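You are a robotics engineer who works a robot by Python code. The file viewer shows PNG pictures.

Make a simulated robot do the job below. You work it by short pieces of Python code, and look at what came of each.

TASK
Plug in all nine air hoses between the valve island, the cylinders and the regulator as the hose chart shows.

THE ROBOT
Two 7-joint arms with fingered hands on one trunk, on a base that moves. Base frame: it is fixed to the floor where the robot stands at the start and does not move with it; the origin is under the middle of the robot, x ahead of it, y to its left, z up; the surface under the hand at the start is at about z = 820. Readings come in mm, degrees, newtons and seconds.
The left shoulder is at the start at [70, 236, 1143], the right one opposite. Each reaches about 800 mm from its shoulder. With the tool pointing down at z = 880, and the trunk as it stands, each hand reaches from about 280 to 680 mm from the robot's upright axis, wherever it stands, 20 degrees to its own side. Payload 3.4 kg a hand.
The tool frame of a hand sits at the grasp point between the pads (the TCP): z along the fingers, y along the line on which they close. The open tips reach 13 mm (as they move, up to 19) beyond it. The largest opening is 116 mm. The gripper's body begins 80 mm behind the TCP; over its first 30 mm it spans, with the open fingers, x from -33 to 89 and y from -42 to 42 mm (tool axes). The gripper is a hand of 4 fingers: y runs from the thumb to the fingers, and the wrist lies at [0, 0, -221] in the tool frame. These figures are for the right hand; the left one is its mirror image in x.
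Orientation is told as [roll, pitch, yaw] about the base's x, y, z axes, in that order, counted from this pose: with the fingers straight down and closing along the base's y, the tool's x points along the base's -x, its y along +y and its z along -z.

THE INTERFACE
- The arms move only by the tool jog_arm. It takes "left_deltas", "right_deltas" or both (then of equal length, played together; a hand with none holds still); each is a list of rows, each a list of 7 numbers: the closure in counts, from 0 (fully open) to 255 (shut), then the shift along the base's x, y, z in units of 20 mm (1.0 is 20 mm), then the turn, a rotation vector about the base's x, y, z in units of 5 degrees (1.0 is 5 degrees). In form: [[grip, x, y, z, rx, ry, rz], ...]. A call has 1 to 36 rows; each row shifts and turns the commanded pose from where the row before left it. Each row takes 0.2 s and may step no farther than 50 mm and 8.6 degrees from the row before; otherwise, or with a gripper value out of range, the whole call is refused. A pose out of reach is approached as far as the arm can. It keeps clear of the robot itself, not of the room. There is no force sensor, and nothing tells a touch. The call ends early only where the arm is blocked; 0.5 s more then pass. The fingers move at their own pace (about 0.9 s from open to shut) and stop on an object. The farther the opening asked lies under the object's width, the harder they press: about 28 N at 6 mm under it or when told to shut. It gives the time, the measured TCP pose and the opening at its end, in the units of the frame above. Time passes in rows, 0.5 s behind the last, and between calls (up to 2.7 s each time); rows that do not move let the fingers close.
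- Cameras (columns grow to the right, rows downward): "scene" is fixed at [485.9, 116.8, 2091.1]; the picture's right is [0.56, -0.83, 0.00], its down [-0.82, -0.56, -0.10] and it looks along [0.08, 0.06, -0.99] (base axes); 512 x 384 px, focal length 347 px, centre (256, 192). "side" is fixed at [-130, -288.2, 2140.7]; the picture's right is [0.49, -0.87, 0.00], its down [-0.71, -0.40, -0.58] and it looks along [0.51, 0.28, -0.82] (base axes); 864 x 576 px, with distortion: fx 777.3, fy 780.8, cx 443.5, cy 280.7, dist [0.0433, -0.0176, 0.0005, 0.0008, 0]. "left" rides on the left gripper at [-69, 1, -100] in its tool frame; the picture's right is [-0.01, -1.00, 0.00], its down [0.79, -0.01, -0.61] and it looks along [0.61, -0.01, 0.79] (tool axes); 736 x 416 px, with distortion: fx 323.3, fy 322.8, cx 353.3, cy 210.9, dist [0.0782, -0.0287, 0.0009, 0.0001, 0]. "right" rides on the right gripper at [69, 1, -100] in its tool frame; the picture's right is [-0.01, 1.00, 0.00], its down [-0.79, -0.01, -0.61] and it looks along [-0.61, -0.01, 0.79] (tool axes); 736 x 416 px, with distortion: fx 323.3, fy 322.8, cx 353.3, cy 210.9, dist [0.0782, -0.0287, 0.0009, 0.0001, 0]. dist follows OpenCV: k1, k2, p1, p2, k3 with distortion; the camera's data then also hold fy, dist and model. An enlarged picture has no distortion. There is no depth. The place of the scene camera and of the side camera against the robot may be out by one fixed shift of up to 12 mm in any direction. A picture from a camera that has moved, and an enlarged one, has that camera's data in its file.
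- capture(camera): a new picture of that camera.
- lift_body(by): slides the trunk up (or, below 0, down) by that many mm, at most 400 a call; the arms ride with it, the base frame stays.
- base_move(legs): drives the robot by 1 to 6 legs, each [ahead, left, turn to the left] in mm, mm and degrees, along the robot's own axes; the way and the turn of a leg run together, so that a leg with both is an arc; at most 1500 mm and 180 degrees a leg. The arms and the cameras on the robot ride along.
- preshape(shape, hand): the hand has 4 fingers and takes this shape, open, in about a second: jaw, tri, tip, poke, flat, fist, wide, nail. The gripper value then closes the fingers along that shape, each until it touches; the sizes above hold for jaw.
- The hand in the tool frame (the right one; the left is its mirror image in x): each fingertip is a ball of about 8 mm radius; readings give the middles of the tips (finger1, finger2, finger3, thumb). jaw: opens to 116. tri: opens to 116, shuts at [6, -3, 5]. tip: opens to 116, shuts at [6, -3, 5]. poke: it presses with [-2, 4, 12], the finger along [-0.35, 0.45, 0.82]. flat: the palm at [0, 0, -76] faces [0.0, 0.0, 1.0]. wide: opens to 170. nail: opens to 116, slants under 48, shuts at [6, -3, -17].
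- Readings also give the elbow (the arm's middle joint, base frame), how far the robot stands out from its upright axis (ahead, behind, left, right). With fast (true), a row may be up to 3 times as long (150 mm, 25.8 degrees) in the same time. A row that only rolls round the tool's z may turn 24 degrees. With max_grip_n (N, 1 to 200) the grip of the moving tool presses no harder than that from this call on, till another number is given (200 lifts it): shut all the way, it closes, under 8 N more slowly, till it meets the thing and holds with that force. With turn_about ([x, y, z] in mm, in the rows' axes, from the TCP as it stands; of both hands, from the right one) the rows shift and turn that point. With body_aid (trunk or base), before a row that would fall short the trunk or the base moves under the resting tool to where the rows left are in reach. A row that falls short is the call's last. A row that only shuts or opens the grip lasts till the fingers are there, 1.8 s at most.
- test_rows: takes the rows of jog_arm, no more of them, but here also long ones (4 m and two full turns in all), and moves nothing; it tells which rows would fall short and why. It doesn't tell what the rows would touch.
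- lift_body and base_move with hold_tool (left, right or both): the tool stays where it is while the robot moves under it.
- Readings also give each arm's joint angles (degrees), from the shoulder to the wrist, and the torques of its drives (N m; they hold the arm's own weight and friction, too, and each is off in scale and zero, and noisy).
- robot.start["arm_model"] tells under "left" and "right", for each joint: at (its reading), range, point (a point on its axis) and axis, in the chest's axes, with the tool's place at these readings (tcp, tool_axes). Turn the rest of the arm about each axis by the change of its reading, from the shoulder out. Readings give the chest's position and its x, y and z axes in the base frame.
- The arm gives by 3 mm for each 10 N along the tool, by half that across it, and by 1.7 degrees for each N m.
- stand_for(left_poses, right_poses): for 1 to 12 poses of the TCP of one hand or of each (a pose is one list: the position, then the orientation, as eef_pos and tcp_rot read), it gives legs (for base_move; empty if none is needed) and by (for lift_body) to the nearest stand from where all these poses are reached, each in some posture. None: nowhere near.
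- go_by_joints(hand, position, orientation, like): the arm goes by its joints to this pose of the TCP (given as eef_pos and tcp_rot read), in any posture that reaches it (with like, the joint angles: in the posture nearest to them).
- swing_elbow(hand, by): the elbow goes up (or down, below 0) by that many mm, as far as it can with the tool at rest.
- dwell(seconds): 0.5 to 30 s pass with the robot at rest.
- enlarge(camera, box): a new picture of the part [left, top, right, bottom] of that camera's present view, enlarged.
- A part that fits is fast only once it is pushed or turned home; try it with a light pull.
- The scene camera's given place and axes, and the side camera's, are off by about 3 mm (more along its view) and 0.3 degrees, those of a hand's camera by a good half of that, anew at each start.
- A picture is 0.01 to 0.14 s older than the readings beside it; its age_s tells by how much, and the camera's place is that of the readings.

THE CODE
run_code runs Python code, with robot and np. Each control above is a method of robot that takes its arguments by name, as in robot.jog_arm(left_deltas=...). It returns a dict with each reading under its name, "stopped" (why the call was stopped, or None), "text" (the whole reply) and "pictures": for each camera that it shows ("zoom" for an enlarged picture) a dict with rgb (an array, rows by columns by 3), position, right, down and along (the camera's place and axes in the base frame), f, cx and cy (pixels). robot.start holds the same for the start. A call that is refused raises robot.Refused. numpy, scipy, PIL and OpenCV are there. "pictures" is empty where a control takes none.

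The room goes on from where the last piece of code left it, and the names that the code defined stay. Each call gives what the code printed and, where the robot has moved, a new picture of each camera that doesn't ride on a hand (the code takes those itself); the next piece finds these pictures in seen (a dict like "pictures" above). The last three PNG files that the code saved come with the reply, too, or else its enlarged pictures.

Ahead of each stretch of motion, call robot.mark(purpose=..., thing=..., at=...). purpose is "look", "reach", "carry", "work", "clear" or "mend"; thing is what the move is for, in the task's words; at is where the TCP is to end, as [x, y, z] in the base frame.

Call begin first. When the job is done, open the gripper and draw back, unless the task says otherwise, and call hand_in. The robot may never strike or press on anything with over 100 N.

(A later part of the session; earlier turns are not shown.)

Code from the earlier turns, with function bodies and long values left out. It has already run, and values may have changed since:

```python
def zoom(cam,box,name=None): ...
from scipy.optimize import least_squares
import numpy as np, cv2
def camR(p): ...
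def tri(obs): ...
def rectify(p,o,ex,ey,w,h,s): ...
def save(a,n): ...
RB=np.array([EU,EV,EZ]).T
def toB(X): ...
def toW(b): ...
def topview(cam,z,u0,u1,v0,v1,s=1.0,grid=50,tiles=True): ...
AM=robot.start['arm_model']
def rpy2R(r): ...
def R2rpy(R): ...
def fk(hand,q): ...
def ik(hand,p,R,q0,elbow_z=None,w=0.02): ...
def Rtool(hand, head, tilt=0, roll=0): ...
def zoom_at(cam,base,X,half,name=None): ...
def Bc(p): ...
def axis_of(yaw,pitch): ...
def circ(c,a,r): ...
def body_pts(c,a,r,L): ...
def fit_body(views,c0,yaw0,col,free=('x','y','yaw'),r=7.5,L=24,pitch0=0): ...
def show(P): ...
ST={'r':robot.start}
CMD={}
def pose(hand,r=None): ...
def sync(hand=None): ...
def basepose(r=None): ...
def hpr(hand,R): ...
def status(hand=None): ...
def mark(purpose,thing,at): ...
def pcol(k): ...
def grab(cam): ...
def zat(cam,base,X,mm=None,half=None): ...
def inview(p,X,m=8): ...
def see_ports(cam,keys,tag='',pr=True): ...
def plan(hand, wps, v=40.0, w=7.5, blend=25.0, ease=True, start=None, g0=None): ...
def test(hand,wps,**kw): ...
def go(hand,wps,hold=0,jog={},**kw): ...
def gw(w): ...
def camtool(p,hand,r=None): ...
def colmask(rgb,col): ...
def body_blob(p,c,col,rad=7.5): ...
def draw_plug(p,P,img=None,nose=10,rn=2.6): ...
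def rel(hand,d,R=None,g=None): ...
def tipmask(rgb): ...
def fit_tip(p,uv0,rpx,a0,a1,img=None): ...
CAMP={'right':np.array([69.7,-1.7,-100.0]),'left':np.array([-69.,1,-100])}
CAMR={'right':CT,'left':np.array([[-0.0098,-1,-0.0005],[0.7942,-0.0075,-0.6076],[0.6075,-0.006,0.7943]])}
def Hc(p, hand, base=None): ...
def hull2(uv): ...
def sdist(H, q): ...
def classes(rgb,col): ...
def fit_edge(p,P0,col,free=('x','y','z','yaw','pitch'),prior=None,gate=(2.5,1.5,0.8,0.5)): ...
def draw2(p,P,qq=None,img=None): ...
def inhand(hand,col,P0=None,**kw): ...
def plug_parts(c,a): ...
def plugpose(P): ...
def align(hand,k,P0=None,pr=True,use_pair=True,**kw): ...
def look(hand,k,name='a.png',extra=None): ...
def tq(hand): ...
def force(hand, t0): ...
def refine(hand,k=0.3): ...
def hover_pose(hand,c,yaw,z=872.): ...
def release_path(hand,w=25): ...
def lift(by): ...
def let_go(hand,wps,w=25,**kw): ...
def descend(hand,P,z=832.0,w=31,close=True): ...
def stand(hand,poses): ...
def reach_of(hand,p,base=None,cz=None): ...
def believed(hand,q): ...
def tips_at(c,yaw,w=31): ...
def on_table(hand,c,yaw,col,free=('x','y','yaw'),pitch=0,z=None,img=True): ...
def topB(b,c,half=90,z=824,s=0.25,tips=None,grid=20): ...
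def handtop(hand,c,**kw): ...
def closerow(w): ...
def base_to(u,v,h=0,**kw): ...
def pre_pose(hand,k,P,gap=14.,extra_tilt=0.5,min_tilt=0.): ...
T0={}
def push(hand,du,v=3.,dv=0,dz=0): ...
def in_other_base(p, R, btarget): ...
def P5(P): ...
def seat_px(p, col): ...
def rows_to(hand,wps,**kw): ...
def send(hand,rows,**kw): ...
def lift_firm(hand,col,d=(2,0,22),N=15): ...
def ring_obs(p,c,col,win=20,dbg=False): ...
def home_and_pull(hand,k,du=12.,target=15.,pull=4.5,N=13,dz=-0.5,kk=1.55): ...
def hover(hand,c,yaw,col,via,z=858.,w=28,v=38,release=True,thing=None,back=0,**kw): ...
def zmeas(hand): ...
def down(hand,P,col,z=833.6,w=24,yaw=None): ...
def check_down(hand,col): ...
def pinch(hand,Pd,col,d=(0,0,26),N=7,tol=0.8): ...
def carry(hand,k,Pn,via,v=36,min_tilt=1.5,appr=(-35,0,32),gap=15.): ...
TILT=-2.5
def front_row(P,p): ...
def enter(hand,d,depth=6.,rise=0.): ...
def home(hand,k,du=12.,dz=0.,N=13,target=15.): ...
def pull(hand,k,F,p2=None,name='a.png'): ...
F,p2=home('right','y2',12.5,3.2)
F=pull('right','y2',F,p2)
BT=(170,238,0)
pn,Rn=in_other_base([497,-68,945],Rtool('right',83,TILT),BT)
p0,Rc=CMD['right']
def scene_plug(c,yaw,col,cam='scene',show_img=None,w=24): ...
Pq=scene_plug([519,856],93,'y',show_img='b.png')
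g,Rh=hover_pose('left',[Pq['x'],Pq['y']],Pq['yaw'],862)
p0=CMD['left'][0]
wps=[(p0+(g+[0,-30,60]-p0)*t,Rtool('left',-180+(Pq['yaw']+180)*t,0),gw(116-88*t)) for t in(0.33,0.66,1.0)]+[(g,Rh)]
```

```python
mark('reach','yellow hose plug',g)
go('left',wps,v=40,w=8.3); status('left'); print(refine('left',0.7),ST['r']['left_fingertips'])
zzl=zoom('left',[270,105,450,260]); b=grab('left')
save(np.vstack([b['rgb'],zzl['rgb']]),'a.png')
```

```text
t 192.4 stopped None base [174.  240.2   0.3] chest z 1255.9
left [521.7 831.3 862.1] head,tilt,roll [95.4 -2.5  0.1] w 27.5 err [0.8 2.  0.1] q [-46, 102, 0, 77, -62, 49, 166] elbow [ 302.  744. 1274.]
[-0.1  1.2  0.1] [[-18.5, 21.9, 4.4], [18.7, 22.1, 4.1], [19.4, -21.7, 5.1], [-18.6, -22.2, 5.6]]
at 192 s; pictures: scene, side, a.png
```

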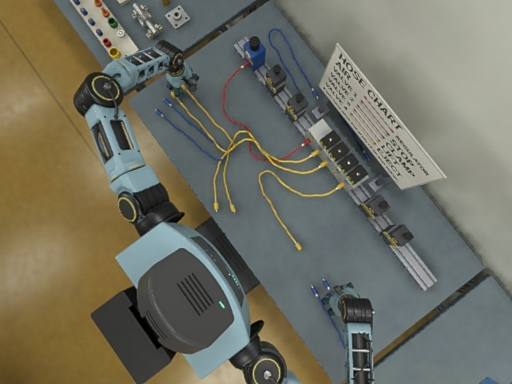

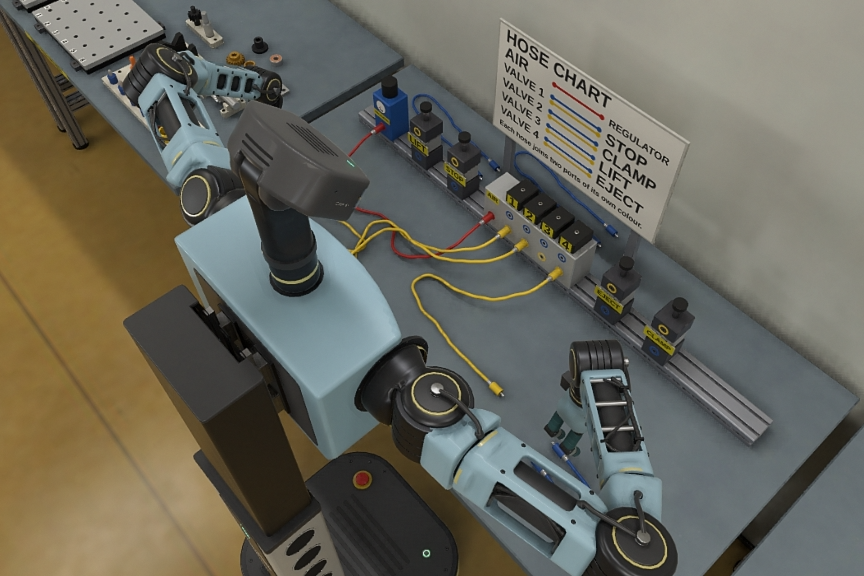

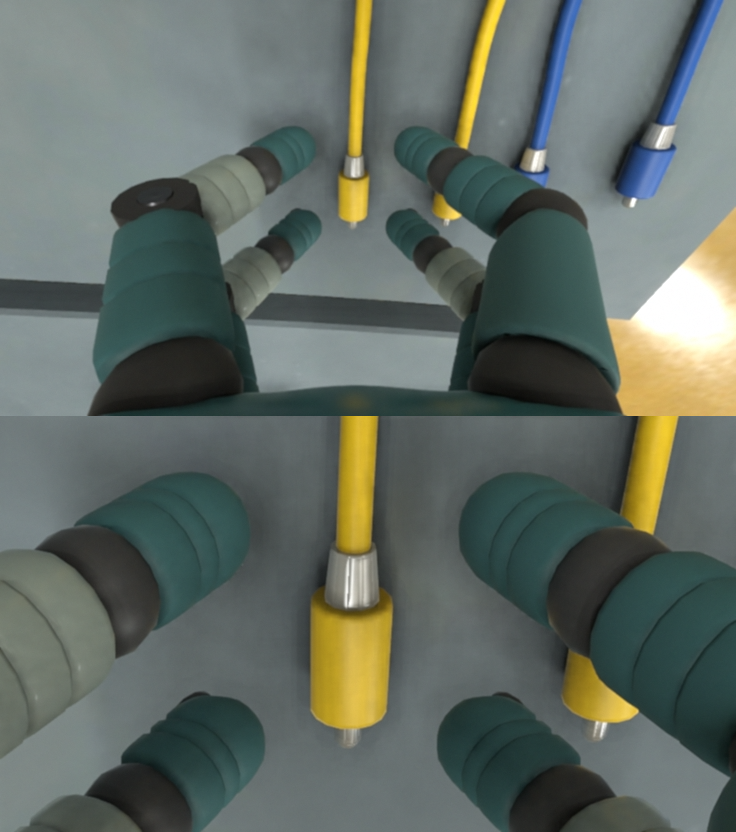

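```python
zlb=Bc(zzl); img=zzl['rgb'].copy(); res=[]
for uv,rp,a0,a1 in[((196,112),52,-90,40),((514,112),52,140,270),((220,325),44,-60,35),((482,325),44,145,245)]:
    d,al_,e=fit_tip(zlb,np.array(uv,float),rp,a0,a1,img); dt=(camR(zlb)@d)@CAMR['left']
    res.append(dt); print(dt.round(4),'dist for r=8:',round(8/np.sin(al_),1),round(e,2))
tips=np.array([[-19,22,4.9],[-19,-22,4.9],[19,22,4.9],[19,-22,4.9]])
s=least_squares(lambda c:np.concatenate([np.cross(d,t-c) for d,t in zip(res,tips)]),[-69,1,-100]); print(s.x,s.fun.round(2))
print([np.linalg.norm(t-s.x).round(1) for t in tips])
save(img,'b.png')
CAMP['left']=s.x.copy()
P=on_table('left',[Pq['x'],Pq['y']],Pq['yaw'],'y')
```

```text
[0.4406 0.1719 0.8812] dist for r=8: 124.6 0.29
[ 0.4356 -0.1877  0.8803] dist for r=8: 127.8 0.33
[0.6411 0.146  0.7535] dist for r=8: 146.7 0.32
[ 0.6379 -0.1591  0.7534] dist for r=8: 147.9 0.26
[ -72.80054775    0.98332512 -103.25536038] [ 0.07 -0.25  0.01 -0.07  0.25  0.09 -0.04 -0.17  0.07  0.11  0.17 -0.05]
[np.float64(122.6), np.float64(123.0), np.float64(143.4), np.float64(143.7)]
plug {'x': 519.0, 'y': 849.27, 'z': 828.0, 'yaw': 94.42, 'pitch': 0.0, 'rms': 0.15, 'n': 329.0} free z,pitch 829.4 0.6
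at 192 s; pictures: b.png, a.png
```

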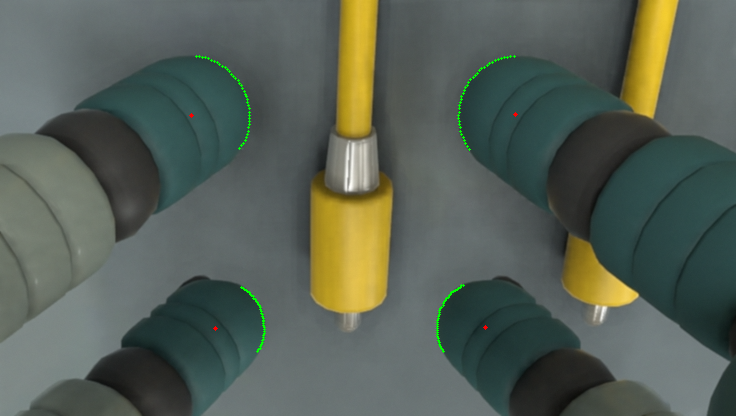

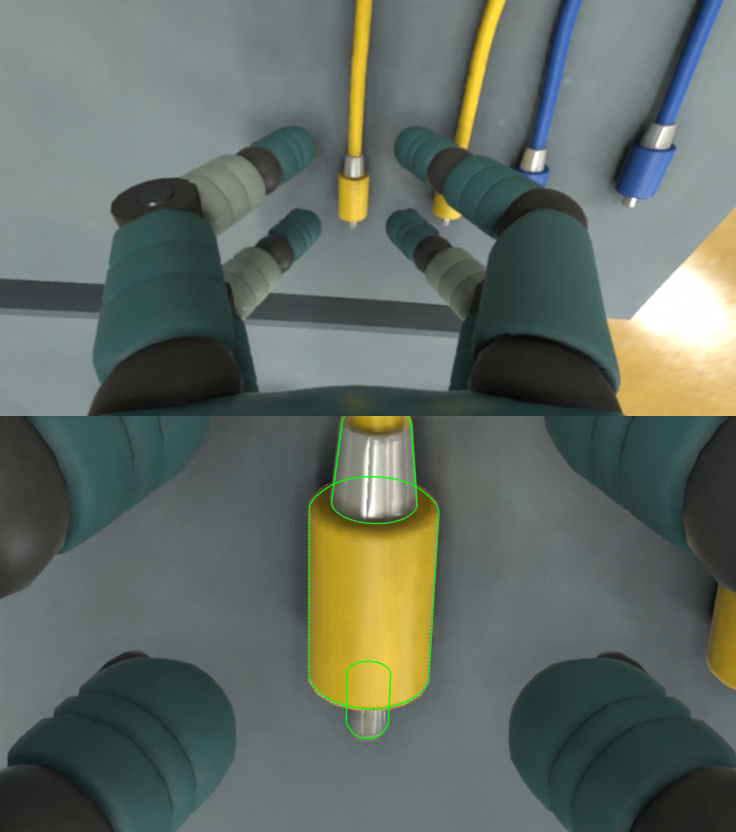

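```python
pp,pR=pre_pose('left','y3',dict(x=24,y=0,z=-5,yaw=0,pitch=3),min_tilt=0)
g,Rg=hover_pose('left',[P['x'],P['y']],P['yaw'],834)
via=[([560,780,960],Rtool('left',70,0)),([600,560,1010],Rtool('left',10,0)),([625,330,965],Rtool('left',-15,0))]
r=test('left',[(g,Rg)]+via+[(pp+[-30,0,35],pR),(pp+[28,0,0],pR)],v=40)
TILT=-1.5
Pd=down('left',P,'y',z=833.6,w=22)
```

```text
24 rows: left hand would fall short: row 19, 20, 21, 22, 23, 24 (row 19: joint 1, 2 at its end (1 is at the shoulder); short by 40.0 mm and 4.0 degrees; another posture of the arm reaches the last pose; with body_aid the robot looks for a place from which the rows are in reach)
left fingertips at the last pose, as now bent (base frame): [[742.0, -8.0, 883.0], [778.0, -20.0, 883.0], [792.0, 21.0, 882.0], [756.0, 34.0, 882.0]]
down {'x': 25.92, 'y': -1.62, 'z': -5.54, 'yaw': -0.05, 'pitch': 3.36, 'rms': 0.13, 'n': 363.0} z 834.7 F [ 0.6  0.2 -4.3]
at 194 s; pictures: scene, side, a.png
```

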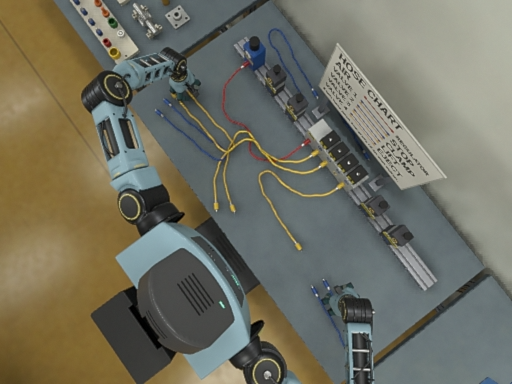

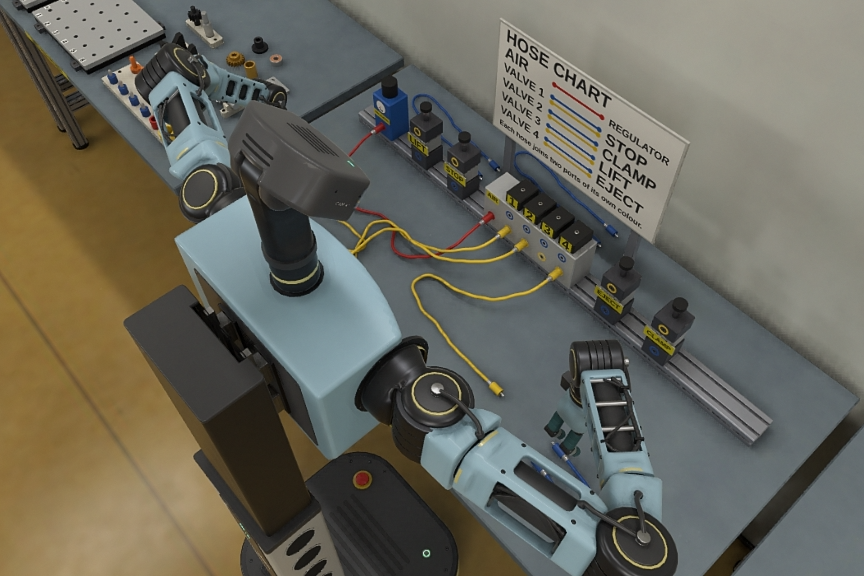

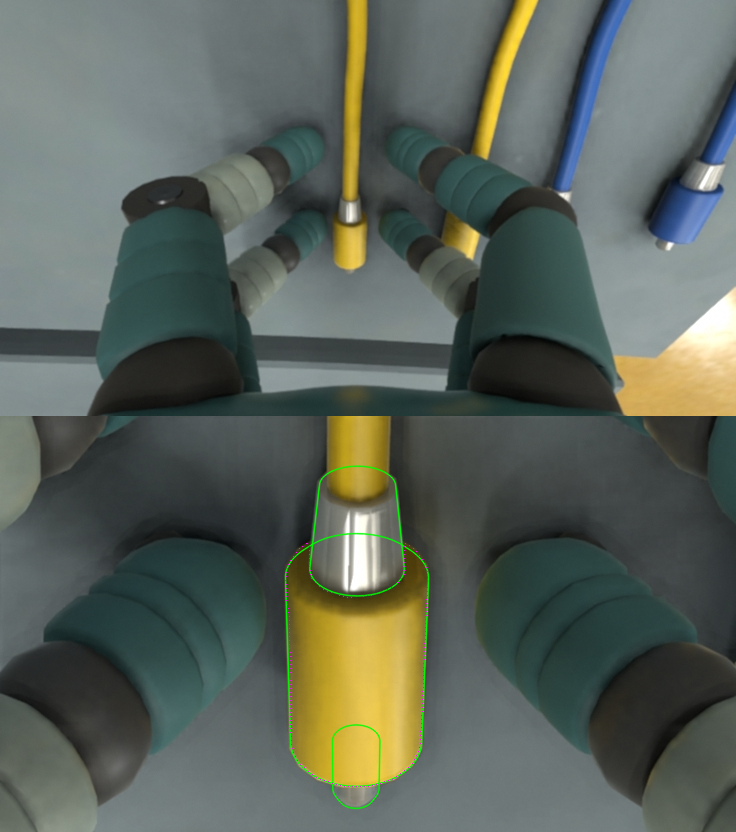

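```python
def to_chest(p,R):
    Ca=np.array(ST['r']['chest axes']).T; c=np.array(ST['r']['chest position'])
    return Ca.T@(toW(p)-c),Ca.T@RB@R
def postures(hand,p,R,n=120,seed=0):
    rng=np.random.default_rng(seed); rg=np.array(AM[hand]['range']); pc,Rc=to_chest(p,R); out=[]
    for i in range(n):
        q,e=ik(hand,pc,Rc,rng.uniform(rg[:,0],rg[:,1]))
        if e<0.5: out.append(np.r_[q,fk(hand,q)[2][3]])
    return np.array(out)
np.set_printoptions(linewidth=160,suppress=True)
print(ST['r']['left_joint angles'])
O=postures('left',*CMD['left']); O=O[O[:,5]>0]; print(O[np.argsort(O[:,9])].round(0))
```

```text
[-60.0, 105.4, 7.7, 75.1, -58.4, 43.5, 164.5]
[[   9.   28.   39.   75. -164.  101.  142.  128.  379. -226.]
 [  -4.   46.   21.   75. -134.   91.  159.   82.  441. -182.]
 [  -8.   54.   14.   75. -124.   85.  164.   74.  462. -155.]
 [  56.    6.   92.   75.  123.   85.  101.  290.  294. -149.]
 [  58.    6.   94.   75.  121.   84.  100.  293.  295. -144.]
 [  60.    7.   97.   75.  118.   82.   99.  299.  295. -135.]
 [  62.    7.   98.   75.  116.   80.   98.  302.  296. -129.]
 [  63.    7.  100.   75.  115.   79.   98.  304.  297. -125.]
 [ -11.   63.    5.   75. -112.   78.  168.   73.  481. -122.]
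 [  69.    8.  106.   75.  108.   74.   95.  313.  303. -102.]
 [  70.    9.  107.   75.  107.   73.   95.  314.  304.  -99.]
 [ -11.   70.   -2.   75. -105.   72.  169.   77.  492.  -98.]
 [  73.   10.  111.   75.  103.   71.   94.  318.  308.  -87.]
 [  -9.   75.  -11.   75.  -98.   67.  170.   83.  498.  -78.]
 [   4.   82.  -33.   75.  -89.   61.  171.   95.  504.  -51.]
 [  82.   14.  121.   75.   90.   62.   93.  322.  325.  -50.]
 [  84.   15.  123.   75.   87.   59.   93.  322.  331.  -41.]
 [  85.   16.  124.   75.   86.   59.   93.  322.  333.  -38.]
 [  33.   85.  -67.   75.  -83.   57.  171.  105.  505.  -36.]
 [  36.   85.  -70.   75.  -83.   57.  171.  105.  505.  -35.]
 [  38.   85.  -72.   75.  -83.   56.  170.  106.  505.  -34.]
 [  39.   85.  -73.   75.  -82.   56.  170.  106.  505.  -34.]
 [  63.   85.  -99.   75.  -80.   55.  170.  111.  505.  -27.]
 [  65.   85. -102.   75.  -79.   54.  170.  111.  505.  -26.]
 [  76.   85. -114.   75.  -78.   53.  170.  114.  505.  -23.]
 [  76.   85. -114.   75.  -78.   53.  170.  114.  505.  -23.]
 [  79.   85. -117.   75.  -78.   53.  170.  115.  505.  -22.]
 [  90.   19.  130.   75.   78.   54.   94.  318.  346.  -18.]
 [ 104.   82. -147.   75.  -72.   50.  169.  125.  504.  -10.]
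 [ 104.   82. -147.   75.  -72.   50.  169.  125.  504.  -10.]
 [ 104.   82. -147.   75.  -72.   50.  169.  125.  504.  -10.]
 [  95.   24.  136.   75.   68.   48.   97.  310.  364.    2.]
 [ 102.   31.  144.   75.   52.   41.  103.  293.  390.   24.]
 [ 104.   34.  147.   75.   45.   38.  106.  285.  400.   31.]
 [ 104.   34.  147.   75.   45.   38.  106.  285.  400.   31.]
 [ -64.  127.  -15.   75.   -9.   32.  138.  222.  458.   45.]
 [ -66.  130.  -18.   75.    1.   32.  132.  234.  449.   46.]]
at 194 s; pictures: none, as the robot has not moved
```

```python
g=CMD['left'][0]
tail=[([600,560,1000],Rtool('left',10,0)),([625,330,965],Rtool('left',-10,0)),(pp+[-30,0,35],pR),(pp+[28,0,0],pR)]
import itertools,re
def quiet(hand,wps,**kw):
    rows=plan(hand,wps,**kw)[0]
    if len(rows)>36: return 'long %d'%len(rows)
    t=robot.test_rows(**{hand+'_deltas':rows})['text'].split('\n')[0]; return '%d %s'%(len(rows),t[:150])
for u,v,z,h in[(500,790,900,60),(470,780,900,60),(470,760,960,50),(440,760,950,50),(430,720,950,40),(480,800,1000,50),(450,800,1040,50),(520,800,1080,40),(420,800,900,60),(400,700,900,50),(560,700,900,30),(500,650,900,30)]:
    print((u,v,z,h),quiet('left',[(g+[0,0,25],),([u,v,z],Rtool('left',h,0))]+tail,v=40))
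```

```text
(500, 790, 900, 60) 23 left hand would fall short: row 18, 19, 20, 21, 22, 23 (row 18: joint 1, 2 at its end (1 is at the shoulder); short by 34.0 mm and 3.0 degrees; anothe
(470, 780, 900, 60) 23 left hand would fall short: row 18, 19, 20, 21, 22, 23 (row 18: joint 1, 2 at its end (1 is at the shoulder); short by 33.0 mm and 3.0 degrees; anothe
(470, 760, 960, 50) 24 left hand would fall short: row 19, 20, 21, 22, 23, 24 (row 19: joint 1, 2 at its end (1 is at the shoulder); short by 38.0 mm and 3.0 degrees; anothe
(440, 760, 950, 50) 24 left hand would fall short: row 19, 20, 21, 22, 23, 24 (row 19: joint 1, 2 at its end (1 is at the shoulder); short by 34.0 mm and 3.0 degrees; anothe
(430, 720, 950, 40) 25 left hand would fall short: row 20, 21, 22, 23, 24, 25 (row 20: joint 1, 2 at its end (1 is at the shoulder); short by 35.0 mm and 3.0 degrees; anothe
(480, 800, 1000, 50) 25 left hand would fall short: row 20, 21, 22, 23, 24, 25 (row 20: joint 1, 2 at its end (1 is at the shoulder); short by 39.0 mm and 3.0 degrees; anothe
(450, 800, 1040, 50) 25 left hand would fall short: row 20, 21, 22, 23, 24, 25 (row 20: joint 1, 2 at its end (1 is at the shoulder); short by 37.0 mm and 3.0 degrees; anothe
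(520, 800, 1080, 40) 26 left hand would fall short: row 21, 22, 23, 24, 25, 26 (row 21: joint 1, 2 at its end (1 is at the shoulder); short by 37.0 mm and 3.0 degrees; anothe
(420, 800, 900, 60) 25 left hand would fall short: row 19, 20, 21, 22, 23, 24, 25 (row 19: joint 1, 2 at its end (1 is at the shoulder); short by 4.0 mm and 0.0 degrees; ano
(400, 700, 900, 50) 25 left hand would fall short: row 20, 21, 22, 23, 24, 25 (row 20: joint 1, 2 at its end (1 is at the shoulder); short by 39.0 mm and 3.0 degrees; anothe
(560, 700, 900, 30) 25 left hand would fall short: row 20, 21, 22, 23, 24, 25 (row 20: joint 1, 2 at its end (1 is at the shoulder); short by 37.0 mm and 3.0 degrees; anothe
(500, 650, 900, 30) 25 left hand would fall short: row 20, 21, 22, 23, 24, 25 (row 20: joint 1, 2 at its end (1 is at the shoulder); short by 39.0 mm and 3.0 degrees; anothe
at 194 s; pictures: scene, side
```

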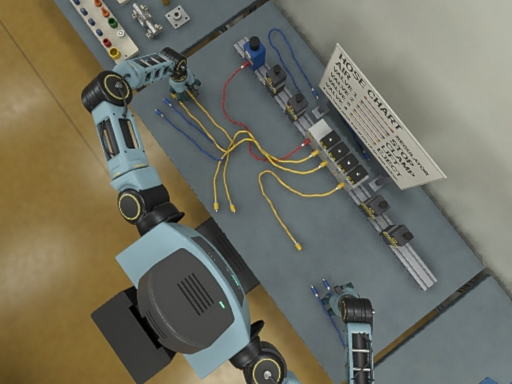

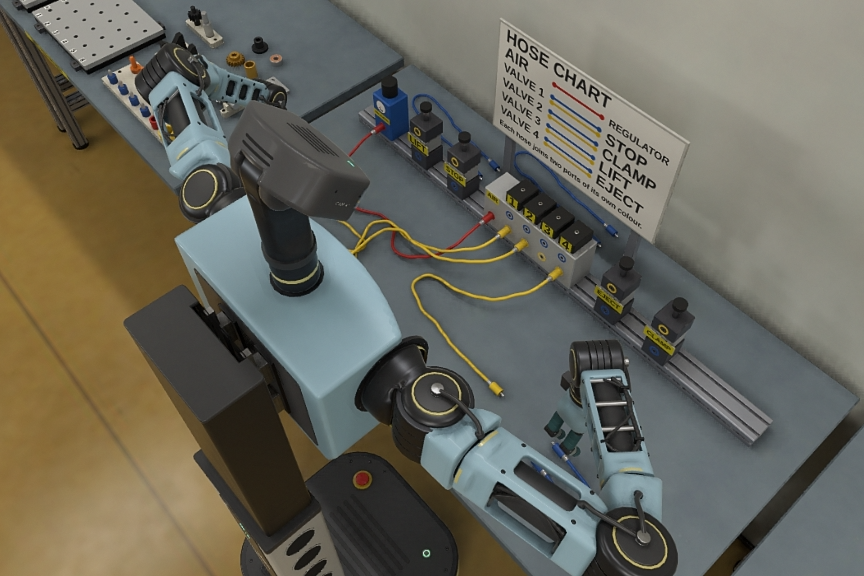

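```python
import inspect
names="pose sync status refine basepose base_to in_other_base lift mark Rtool gw closerow rel plan test quiet go let_go rows_to send hover_pose hover on_table down check_down pinch inhand draw2 front_row pre_pose carry align enter home pull push look force tq zmeas grab zat zoom believed hit tri scene_plug topview topB handtop tips_at reach_of postures fk ik save toB toW".split()
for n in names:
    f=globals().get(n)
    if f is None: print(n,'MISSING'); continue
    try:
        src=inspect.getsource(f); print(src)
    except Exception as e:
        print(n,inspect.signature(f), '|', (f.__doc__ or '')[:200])
print(status() if callable(status) else '')
```

```text
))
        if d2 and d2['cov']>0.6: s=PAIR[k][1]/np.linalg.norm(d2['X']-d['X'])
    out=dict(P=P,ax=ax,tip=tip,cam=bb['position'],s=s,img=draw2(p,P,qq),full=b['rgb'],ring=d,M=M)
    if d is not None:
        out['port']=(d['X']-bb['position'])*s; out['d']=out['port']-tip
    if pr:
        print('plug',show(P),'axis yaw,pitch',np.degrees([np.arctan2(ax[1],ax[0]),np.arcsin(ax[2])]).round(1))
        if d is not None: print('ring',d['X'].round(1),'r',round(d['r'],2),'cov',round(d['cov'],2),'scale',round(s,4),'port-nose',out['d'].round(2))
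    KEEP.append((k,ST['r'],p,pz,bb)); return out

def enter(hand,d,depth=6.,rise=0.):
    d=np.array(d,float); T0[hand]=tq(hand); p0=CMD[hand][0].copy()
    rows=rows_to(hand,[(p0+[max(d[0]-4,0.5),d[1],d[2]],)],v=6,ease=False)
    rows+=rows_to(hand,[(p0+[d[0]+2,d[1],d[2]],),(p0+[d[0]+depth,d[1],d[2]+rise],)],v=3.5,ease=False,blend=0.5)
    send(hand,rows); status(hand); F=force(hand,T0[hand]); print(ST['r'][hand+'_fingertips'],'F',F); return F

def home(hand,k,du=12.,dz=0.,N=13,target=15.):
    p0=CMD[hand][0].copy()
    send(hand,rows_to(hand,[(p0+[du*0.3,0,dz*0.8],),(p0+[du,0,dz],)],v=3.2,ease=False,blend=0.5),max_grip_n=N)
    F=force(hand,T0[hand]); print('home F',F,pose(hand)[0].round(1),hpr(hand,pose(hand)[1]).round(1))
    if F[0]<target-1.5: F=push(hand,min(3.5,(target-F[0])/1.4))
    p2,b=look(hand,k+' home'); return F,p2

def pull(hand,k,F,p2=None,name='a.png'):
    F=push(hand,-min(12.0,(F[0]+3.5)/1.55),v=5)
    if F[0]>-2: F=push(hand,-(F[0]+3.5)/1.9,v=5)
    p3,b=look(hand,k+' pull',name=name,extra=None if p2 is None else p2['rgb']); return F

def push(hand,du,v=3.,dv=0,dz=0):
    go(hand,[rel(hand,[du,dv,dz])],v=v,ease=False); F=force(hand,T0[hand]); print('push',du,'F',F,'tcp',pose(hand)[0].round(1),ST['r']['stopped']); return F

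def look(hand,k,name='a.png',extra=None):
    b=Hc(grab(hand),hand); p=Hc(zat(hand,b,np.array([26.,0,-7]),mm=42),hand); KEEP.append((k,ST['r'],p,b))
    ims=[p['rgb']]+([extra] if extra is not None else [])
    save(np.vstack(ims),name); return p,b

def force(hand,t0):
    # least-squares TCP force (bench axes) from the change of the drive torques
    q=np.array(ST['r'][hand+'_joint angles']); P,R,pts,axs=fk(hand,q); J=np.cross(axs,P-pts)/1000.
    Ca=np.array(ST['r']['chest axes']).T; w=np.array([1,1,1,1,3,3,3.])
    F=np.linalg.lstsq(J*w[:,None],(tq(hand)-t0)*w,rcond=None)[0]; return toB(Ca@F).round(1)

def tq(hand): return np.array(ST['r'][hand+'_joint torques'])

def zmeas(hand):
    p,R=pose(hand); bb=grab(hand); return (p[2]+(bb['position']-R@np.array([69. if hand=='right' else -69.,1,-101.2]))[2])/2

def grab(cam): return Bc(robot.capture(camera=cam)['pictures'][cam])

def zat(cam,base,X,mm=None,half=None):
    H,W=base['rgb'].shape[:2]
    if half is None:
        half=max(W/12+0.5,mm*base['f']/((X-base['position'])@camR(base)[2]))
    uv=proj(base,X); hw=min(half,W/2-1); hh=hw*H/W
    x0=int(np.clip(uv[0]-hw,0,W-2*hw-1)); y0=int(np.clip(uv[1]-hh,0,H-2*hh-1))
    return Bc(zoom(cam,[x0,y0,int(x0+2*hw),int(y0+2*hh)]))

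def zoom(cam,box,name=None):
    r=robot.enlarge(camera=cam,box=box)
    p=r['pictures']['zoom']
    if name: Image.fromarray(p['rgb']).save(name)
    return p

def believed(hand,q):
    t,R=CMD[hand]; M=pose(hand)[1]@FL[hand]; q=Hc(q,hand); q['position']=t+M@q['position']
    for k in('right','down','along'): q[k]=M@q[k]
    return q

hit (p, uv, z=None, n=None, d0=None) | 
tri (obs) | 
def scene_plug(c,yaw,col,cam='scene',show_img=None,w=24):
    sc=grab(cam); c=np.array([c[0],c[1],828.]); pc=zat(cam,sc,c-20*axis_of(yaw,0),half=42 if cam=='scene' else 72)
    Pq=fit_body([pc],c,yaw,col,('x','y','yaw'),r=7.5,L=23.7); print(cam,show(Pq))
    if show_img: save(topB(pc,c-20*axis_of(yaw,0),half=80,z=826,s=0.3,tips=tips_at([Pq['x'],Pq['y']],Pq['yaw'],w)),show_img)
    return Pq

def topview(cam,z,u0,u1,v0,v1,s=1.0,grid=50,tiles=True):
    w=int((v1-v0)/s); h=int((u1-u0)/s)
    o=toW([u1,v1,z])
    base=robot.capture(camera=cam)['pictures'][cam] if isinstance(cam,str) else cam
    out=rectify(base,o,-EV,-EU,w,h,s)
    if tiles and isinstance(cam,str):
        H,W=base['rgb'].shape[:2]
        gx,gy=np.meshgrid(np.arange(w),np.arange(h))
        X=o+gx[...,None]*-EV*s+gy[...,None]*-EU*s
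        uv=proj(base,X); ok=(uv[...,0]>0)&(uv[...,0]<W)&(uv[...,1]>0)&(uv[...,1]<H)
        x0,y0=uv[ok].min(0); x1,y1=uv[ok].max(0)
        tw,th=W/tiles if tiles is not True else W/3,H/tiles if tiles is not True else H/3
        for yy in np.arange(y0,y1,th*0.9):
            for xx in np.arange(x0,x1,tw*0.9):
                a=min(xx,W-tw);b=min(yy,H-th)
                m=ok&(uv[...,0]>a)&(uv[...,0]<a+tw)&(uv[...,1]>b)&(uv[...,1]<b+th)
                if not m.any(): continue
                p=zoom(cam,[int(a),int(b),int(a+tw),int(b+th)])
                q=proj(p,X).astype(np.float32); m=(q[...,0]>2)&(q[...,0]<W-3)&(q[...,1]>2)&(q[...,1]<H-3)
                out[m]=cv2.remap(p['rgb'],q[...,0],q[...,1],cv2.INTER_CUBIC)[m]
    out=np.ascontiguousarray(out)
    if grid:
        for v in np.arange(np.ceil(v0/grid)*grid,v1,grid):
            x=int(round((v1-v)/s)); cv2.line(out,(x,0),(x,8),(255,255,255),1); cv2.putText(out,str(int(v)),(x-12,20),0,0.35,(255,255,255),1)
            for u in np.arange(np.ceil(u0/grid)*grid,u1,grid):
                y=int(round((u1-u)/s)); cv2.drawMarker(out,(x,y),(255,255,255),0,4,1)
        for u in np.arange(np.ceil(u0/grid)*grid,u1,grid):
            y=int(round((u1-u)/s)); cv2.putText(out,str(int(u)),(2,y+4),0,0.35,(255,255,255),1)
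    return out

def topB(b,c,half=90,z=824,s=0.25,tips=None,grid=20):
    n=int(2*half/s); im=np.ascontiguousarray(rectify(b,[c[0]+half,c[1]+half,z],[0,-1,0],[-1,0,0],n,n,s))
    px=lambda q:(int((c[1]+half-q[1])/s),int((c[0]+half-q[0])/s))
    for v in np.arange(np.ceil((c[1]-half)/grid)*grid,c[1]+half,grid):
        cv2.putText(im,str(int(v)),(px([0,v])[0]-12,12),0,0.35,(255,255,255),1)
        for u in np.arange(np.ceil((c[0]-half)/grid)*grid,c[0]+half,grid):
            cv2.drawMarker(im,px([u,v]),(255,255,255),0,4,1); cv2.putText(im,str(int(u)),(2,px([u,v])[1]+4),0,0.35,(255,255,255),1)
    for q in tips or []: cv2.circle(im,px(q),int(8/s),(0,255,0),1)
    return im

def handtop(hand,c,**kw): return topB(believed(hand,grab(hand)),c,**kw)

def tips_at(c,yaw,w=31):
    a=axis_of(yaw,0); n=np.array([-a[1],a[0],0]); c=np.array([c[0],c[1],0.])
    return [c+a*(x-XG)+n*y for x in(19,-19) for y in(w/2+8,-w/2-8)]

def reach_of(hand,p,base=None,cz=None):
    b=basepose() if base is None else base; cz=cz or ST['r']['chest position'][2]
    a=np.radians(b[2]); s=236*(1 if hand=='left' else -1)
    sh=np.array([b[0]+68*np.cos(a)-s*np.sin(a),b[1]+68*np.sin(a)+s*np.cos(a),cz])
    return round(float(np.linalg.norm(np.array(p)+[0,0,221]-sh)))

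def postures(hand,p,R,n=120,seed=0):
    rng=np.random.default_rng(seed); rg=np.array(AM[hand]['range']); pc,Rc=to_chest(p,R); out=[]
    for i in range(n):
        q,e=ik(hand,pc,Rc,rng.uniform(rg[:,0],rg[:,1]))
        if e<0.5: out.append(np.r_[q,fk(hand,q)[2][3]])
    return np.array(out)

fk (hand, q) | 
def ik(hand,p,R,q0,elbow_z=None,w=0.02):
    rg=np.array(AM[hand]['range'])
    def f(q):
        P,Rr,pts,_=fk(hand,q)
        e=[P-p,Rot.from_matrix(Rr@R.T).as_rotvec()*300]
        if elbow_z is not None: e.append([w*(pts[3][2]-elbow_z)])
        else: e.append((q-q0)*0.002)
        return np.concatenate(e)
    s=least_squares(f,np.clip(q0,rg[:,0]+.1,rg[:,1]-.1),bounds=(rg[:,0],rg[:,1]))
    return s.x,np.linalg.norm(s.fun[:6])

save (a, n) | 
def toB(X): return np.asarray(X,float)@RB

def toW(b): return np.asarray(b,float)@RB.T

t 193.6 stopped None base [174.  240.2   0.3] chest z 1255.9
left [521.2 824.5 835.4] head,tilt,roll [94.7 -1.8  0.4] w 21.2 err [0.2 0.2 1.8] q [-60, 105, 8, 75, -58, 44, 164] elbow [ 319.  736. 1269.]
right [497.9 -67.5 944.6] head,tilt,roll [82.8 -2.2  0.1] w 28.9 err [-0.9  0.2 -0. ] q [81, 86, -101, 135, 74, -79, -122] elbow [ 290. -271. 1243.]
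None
at 194 s; pictures: none, as the robot has not moved
```

```python
im=topview('scene',828,300,1000,-250,950,s=1.0,tiles=4); save(im,'top.png')
sd=robot.capture(camera='side')['pictures']['side']; save(sd['rgb'],'side.png')
b=grab('left'); save(b['rgb'],'l.png')
print(AM['left']['range'], CMD['left'][0], hpr('left',CMD['left'][1]))
```

```text
[[-66.0, 170.0], [-23.0, 147.0], [-147.0, 147.0], [2.0, 144.0], [-164.0, 164.0], [-115.0, 115.0], [-172.0, 172.0]] [520.92857138 824.34215117 833.6       ] [94.41796991 -1.5         0.        ]
at 194 s; pictures: top.png, side.png, l.png
```

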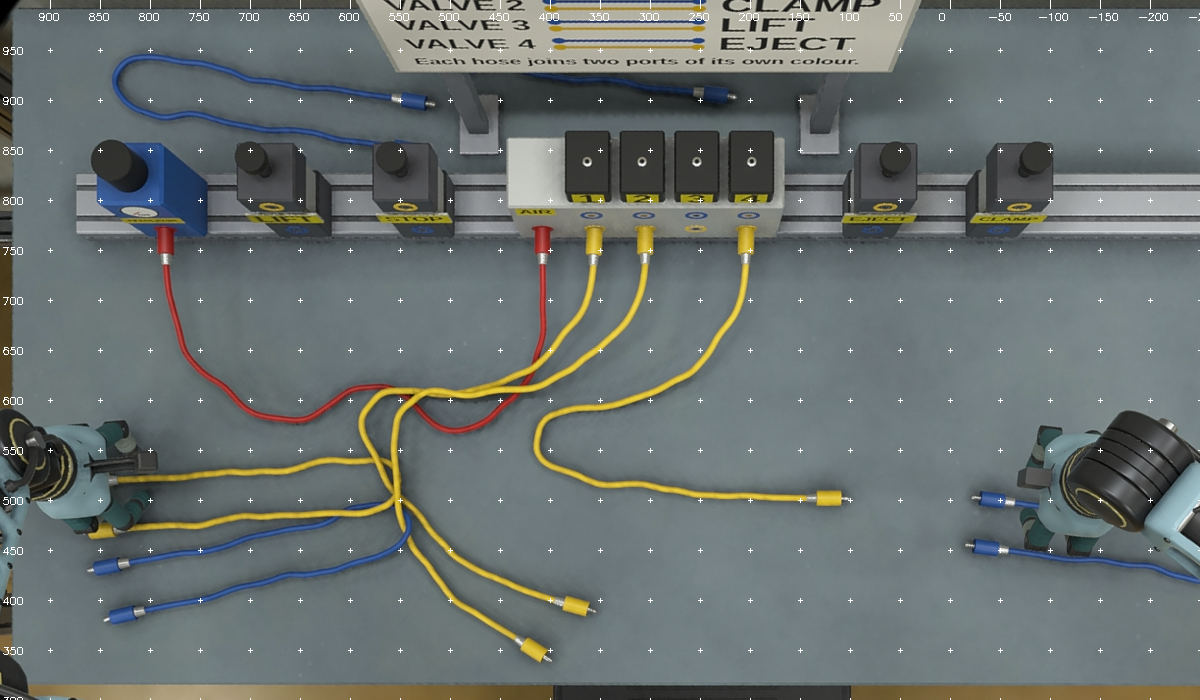

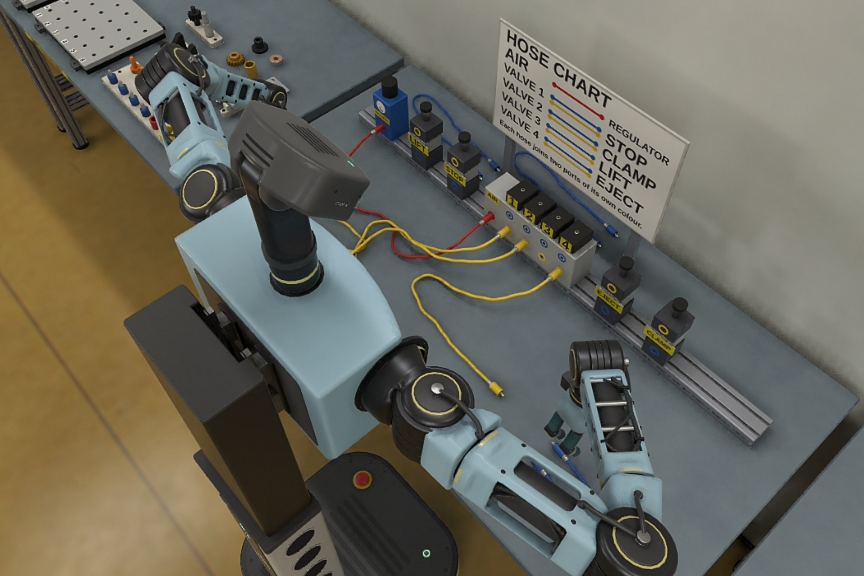

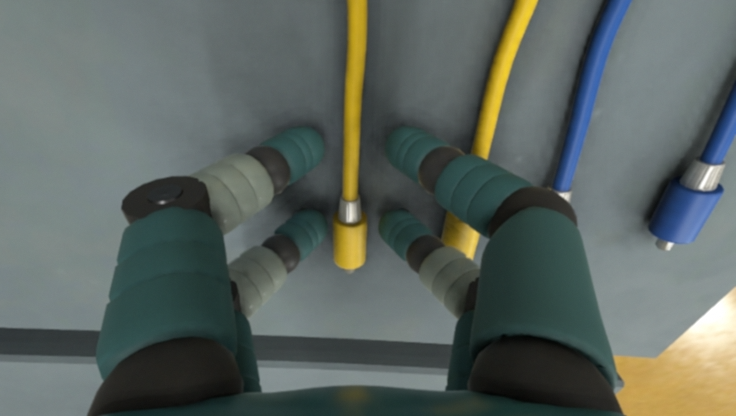

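```python
q0=np.array(ST['r']['left_joint angles'])
def from_chest(P,R):
    Ca=np.array(ST['r']['chest axes']).T; cp=np.array(ST['r']['chest position'])
    return toB(cp+Ca@P), RB.T@Ca@R
P,R,_,_=fk('left',q0); print(from_chest(P,R)[0], hpr('left',from_chest(P,R)[1]))
# posture after lifting
def track(hand,q,poses):
    out=[]
    for p,R in poses:
        pc,Rc=to_chest(p,R); q,e=ik(hand,pc,Rc,q); out.append((q,e))
    return out
p0,R0_=CMD['left']
for zl,hd,dv in [(900,94,0),(920,80,-20),(940,70,-40),(940,60,-60)]:
    ps=[(p0+[0,dv*t,(zl-p0[2])*t],Rtool('left',94+(hd-94)*t,0)) for t in np.linspace(0.1,1,10)]
    qa,e=track('left',q0,ps)[-1]; print('start',zl,hd,qa.round(0),round(e,2))
    best=[]
    for pe,he in [((540,780,950),70),((560,740,960),50),((580,680,970),40),((600,600,990),20),((600,560,1000),10),((540,820,950),80)]:
        S=postures('left',np.array(pe,float),Rtool('left',he,0),n=40)
        S=S[(S[:,0]>20)&(S[:,2]<-30)&(S[:,6]>0)]
        res=[]
        for s in S:
            tt=np.linspace(0,1,21); dev=[];til=[];zz=[]
            pa=ps[-1][0]
            for t in tt:
                Pp,Rr=from_chest(*fk('left',qa+(s[:7]-qa)*t)[:2]); line=pa+(np.array(pe)-pa)*t
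                dev.append(np.linalg.norm(Pp-line)); til.append(np.degrees(np.arccos(-Rr[2,2]))); zz.append(Pp[2])
            res.append((max(dev),max(til),min(zz),s[:7].round(0)))
        res.sort(key=lambda x:x[0])
        if res: print('  ',pe,he,[round(x,0) for x in res[0][:3]],res[0][3])
```

```text
[519.36605504 823.94194775 836.08269397] [94.66192169 -1.71039575  0.13568543]
start 900 94 [-28. 109. -19.  84. -61.  48. 168.] 0.0
code100:27: RuntimeWarning: invalid value encountered in arccos
  dev.append(np.linalg.norm(Pp-line)); til.append(np.degrees(np.arccos(-Rr[2,2]))); zz.append(Pp[2])
   (540, 780, 950) 70 [np.float64(21.0), np.float64(nan), np.float64(900.0)] [ 39.  95. -57.  94. -87.  71. 160.]
   (560, 740, 960) 50 [np.float64(27.0), np.float64(nan), np.float64(900.0)] [ 44.  91. -58.  99. -91.  76. 147.]
   (580, 680, 970) 40 [np.float64(59.0), np.float64(nan), np.float64(900.0)] [ 112.   85. -125.  104.  -91.   77.  148.]
   (600, 600, 990) 20 [np.float64(97.0), np.float64(nan), np.float64(872.0)] [ 132.   69. -147.  109.  -82.   70.  141.]
   (600, 560, 1000) 10 [np.float64(115.0), np.float64(nan), np.float64(867.0)] [ 133.   63. -147.  112.  -79.   67.  138.]
   (540, 820, 950) 80 [np.float64(25.0), np.float64(nan), np.float64(900.0)] [ 40.  94. -58.  85. -86.  72. 162.]
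start 920 80 [-20. 113. -25.  91. -61.  47. 158.] 0.0
   (540, 780, 950) 70 [np.float64(23.0), np.float64(nan), np.float64(920.0)] [ 39.  95. -57.  94. -87.  71. 160.]
   (560, 740, 960) 50 [np.float64(28.0), np.float64(nan), np.float64(920.0)] [ 44.  91. -58.  99. -91.  76. 147.]
   (580, 680, 970) 40 [np.float64(64.0), np.float64(nan), np.float64(910.0)] [ 112.   85. -125.  104.  -91.   77.  148.]
   (600, 600, 990) 20 [np.float64(97.0), np.float64(nan), np.float64(883.0)] [ 132.   69. -147.  109.  -82.   70.  141.]
   (600, 560, 1000) 10 [np.float64(113.0), np.float64(nan), np.float64(880.0)] [ 133.   63. -147.  112.  -79.   67.  138.]
   (540, 820, 950) 80 [np.float64(26.0), np.float64(nan), np.float64(920.0)] [ 40.  94. -58.  85. -86.  72. 162.]
start 940 70 [-15. 117. -28.  97. -61.  47. 152.] 0.0
   (540, 780, 950) 70 [np.float64(25.0), np.float64(nan), np.float64(940.0)] [ 39.  95. -57.  94. -87.  71. 160.]
   (560, 740, 960) 50 [np.float64(30.0), np.float64(nan), np.float64(940.0)] [ 44.  91. -58.  99. -91.  76. 147.]
   (580, 680, 970) 40 [np.float64(67.0), np.float64(nan), np.float64(917.0)] [ 112.   85. -125.  104.  -91.   77.  148.]
   (600, 600, 990) 20 [np.float64(97.0), np.float64(nan), np.float64(895.0)] [ 132.   69. -147.  109.  -82.   70.  141.]
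   (600, 560, 1000) 10 [np.float64(110.0), np.float64(nan), np.float64(894.0)] [ 133.   63. -147.  112.  -79.   67.  138.]
   (540, 820, 950) 80 [np.float64(27.0), np.float64(nan), np.float64(940.0)] [ 40.  94. -58.  85. -86.  72. 162.]
start 940 60 [-15. 118. -27. 101. -63.  46. 146.] 0.0
   (540, 780, 950) 70 [np.float64(25.0), np.float64(nan), np.float64(940.0)] [ 39.  95. -57.  94. -87.  71. 160.]
   (560, 740, 960) 50 [np.float64(29.0), np.float64(nan), np.float64(940.0)] [ 44.  91. -58.  99. -91.  76. 147.]
   (580, 680, 970) 40 [np.float64(65.0), np.float64(nan), np.float64(920.0)] [ 112.   85. -125.  104.  -91.   77.  148.]
   (600, 600, 990) 20 [np.float64(94.0), np.float64(nan), np.float64(898.0)] [ 132.   69. -147.  109.  -82.   70.  141.]
   (600, 560, 1000) 10 [np.float64(107.0), np.float64(nan), np.float64(898.0)] [ 133.   63. -147.  112.  -79.   67.  138.]
   (540, 820, 950) 80 [np.float64(27.0), np.float64(nan), np.float64(940.0)] [ 40.  94. -58.  85. -86.  72. 162.]
at 194 s; pictures: none, as the robot has not moved
```

```python
def jpath(hand,qa,qb,pa,pe):
    dev=[];til=[];zz=[]
    for t in np.linspace(0,1,21):
        Pp,Rr=from_chest(*fk(hand,qa+(qb-qa)*t)[:2]); line=pa+(np.array(pe)-pa)*t
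        dev.append(np.linalg.norm(Pp-line)); til.append(np.degrees(np.arccos(np.clip(-Rr[2,2],-1,1)))); zz.append(Pp[2])
    return np.round([max(dev),max(til),min(zz)],0)
ps=[(p0+[0,0,(900-p0[2])*t],Rtool('left',94,0)) for t in np.linspace(0.1,1,10)]
qa,e=track('left',q0,ps)[-1]
for qa_ in (qa,np.array([-60,108,10,84,-58,44,165.])):
  qa_,e=ik('left',*to_chest(*ps[-1]),qa_); print('from',qa_.round(0))
  for pe,he in [((550,760,950),55),((570,720,965),45),((580,680,970),40)]:
    S=postures('left',np.array(pe,float),Rtool('left',he,0),n=150)
    S=S[(S[:,0]>20)&(S[:,2]<-30)&(S[:,6]>0)]; S=S[np.argsort(S[:,0])]
    last=-99
    for s in S:
        if s[0]-last>12: print('  ',pe,he,s[:7].round(0),'elbow',from_chest(s[7:],np.eye(3))[0].round(0),jpath('left',qa_,s[:7],ps[-1][0],pe)); last=s[0]
```

```text
from [-28. 109. -19.  84. -61.  48. 168.]
   (550, 760, 950) 55 [ 39.  93. -56.  96. -89.  73. 149.] elbow [ 258.  750. 1260.] [ 23.   2. 900.]
   (550, 760, 950) 55 [ 52.  93. -68.  96. -90.  74. 149.] elbow [ 257.  750. 1257.] [ 30.   2. 900.]
   (550, 760, 950) 55 [ 75.  93. -90.  96. -91.  75. 149.] elbow [ 256.  750. 1252.] [ 42.   3. 900.]
   (550, 760, 950) 55 [  93.   93. -108.   96.  -92.   75.  149.] elbow [ 255.  750. 1248.] [ 51.   4. 900.]
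   (550, 760, 950) 55 [ 113.   93. -126.   96.  -93.   77.  149.] elbow [ 254.  750. 1243.] [ 61.   5. 900.]
   (570, 720, 965) 45 [ 42.  89. -54. 100. -93.  79. 146.] elbow [ 272.  748. 1247.] [ 28.   4. 900.]
   (570, 720, 965) 45 [ 77.  89. -89. 100. -92.  78. 146.] elbow [ 273.  748. 1249.] [ 44.   5. 900.]
   (570, 720, 965) 45 [  94.   89. -107.  100.  -92.   78.  146.] elbow [ 273.  748. 1251.] [ 51.   6. 900.]
   (570, 720, 965) 45 [ 122.   89. -135.  100.  -92.   77.  146.] elbow [ 274.  748. 1253.] [ 62.   8. 900.]
   (580, 680, 970) 40 [ 44.  85. -53. 104. -96.  82. 148.] elbow [ 285.  746. 1235.] [ 34.   6. 900.]
   (580, 680, 970) 40 [ 78.  86. -89. 104. -93.  80. 148.] elbow [ 288.  746. 1247.] [ 47.   7. 900.]
   (580, 680, 970) 40 [  91.   86. -102.  104.  -93.   79.  148.] elbow [ 288.  746. 1251.] [ 52.   8. 900.]
   (580, 680, 970) 40 [ 112.   85. -125.  104.  -91.   77.  148.] elbow [ 290.  746. 1259.] [ 59.  10. 900.]
   (580, 680, 970) 40 [ 128.   84. -141.  104.  -90.   76.  148.] elbow [ 292.  745. 1267.] [ 64.  12. 894.]
from [-32. 114. -20.  84. -53.  44. 165.]
   (550, 760, 950) 55 [ 39.  93. -56.  96. -89.  73. 149.] elbow [ 258.  750. 1260.] [ 32.   3. 900.]
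   (550, 760, 950) 55 [ 52.  93. -68.  96. -90.  74. 149.] elbow [ 257.  750. 1257.] [ 41.   3. 900.]
   (550, 760, 950) 55 [ 75.  93. -90.  96. -91.  75. 149.] elbow [ 256.  750. 1252.] [ 56.   4. 900.]
   (550, 760, 950) 55 [  93.   93. -108.   96.  -92.   75.  149.] elbow [ 255.  750. 1248.] [ 66.   5. 900.]
   (550, 760, 950) 55 [ 113.   93. -126.   96.  -93.   77.  149.] elbow [ 254.  750. 1243.] [ 78.   6. 900.]
   (570, 720, 965) 45 [ 42.  89. -54. 100. -93.  79. 146.] elbow [ 272.  748. 1247.] [ 37.   5. 900.]
   (570, 720, 965) 45 [ 77.  89. -89. 100. -92.  78. 146.] elbow [ 273.  748. 1249.] [ 57.   7. 900.]
   (570, 720, 965) 45 [  94.   89. -107.  100.  -92.   78.  146.] elbow [ 273.  748. 1251.] [ 66.   8. 900.]
   (570, 720, 965) 45 [ 122.   89. -135.  100.  -92.   77.  146.] elbow [ 274.  748. 1253.] [ 79.  10. 900.]
   (580, 680, 970) 40 [ 44.  85. -53. 104. -96.  82. 148.] elbow [ 285.  746. 1235.] [ 43.   7. 900.]
   (580, 680, 970) 40 [ 78.  86. -89. 104. -93.  80. 148.] elbow [ 288.  746. 1247.] [ 60.   9. 900.]
   (580, 680, 970) 40 [  91.   86. -102.  104.  -93.   79.  148.] elbow [ 288.  746. 1251.] [ 66.  10. 900.]
   (580, 680, 970) 40 [ 112.   85. -125.  104.  -91.   77.  148.] elbow [ 290.  746. 1259.] [ 75.  12. 900.]
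   (580, 680, 970) 40 [ 128.   84. -141.  104.  -90.   76.  148.] elbow [ 292.  745. 1267.] [ 80.  14. 891.]
at 194 s; pictures: none, as the robot has not moved
```

```python
im=topview('scene',828,430,650,430,680,s=0.25,tiles=6); save(im,'top.png')
mark('reach','yellow hose plug',CMD['left'][0])
send('left',[[255.,0,0,0,0,0,0]],max_grip_n=5); print(ST['r']['left_fingertips'])
Pa,p,b,qq=inhand('left','y'); print(show(Pa))
mark('carry','yellow hose plug',CMD['left'][0]+[0,0,30])
send('left',rows_to('left',[rel('left',[0,0,8]),rel('left',[0,-3,45])],v=12,ease=False)); print('lifted',ST['r']['left_fingertips'])
Pn,p,b,qq=inhand('left','y'); print(show(Pn)); save(np.vstack([b['rgb'],draw2(p,Pn,qq)]),'a.png'); status('left')
```

```text
[[-18.5, 10.9, 5.8], [19.5, 13.7, 4.0], [18.6, -12.7, 4.0], [-18.1, -5.0, 6.0]]
{'x': 25.04, 'y': -0.61, 'z': -5.01, 'yaw': 3.59, 'pitch': 5.18, 'rms': 0.15, 'n': 261.0}
lifted [[-18.5, 10.9, 5.8], [19.5, 13.7, 4.0], [19.2, -11.5, 5.0], [-18.1, -5.0, 6.0]]
{'x': 25.24, 'y': -0.69, 'z': -5.71, 'yaw': 3.33, 'pitch': 4.7, 'rms': 0.1, 'n': 250.0}
t 196.8 stopped None base [174.  240.2   0.3] chest z 1255.3
left [520.1 821.6 877.9] head,tilt,roll [94.7 -1.8  0.3] w 0.0 err [-0.8  0.3 -0.7] q [-36, 107, -12, 82, -59, 46, 166] elbow [ 309.  739. 1301.]
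at 197 s; pictures: scene, side, top.png, a.png
```

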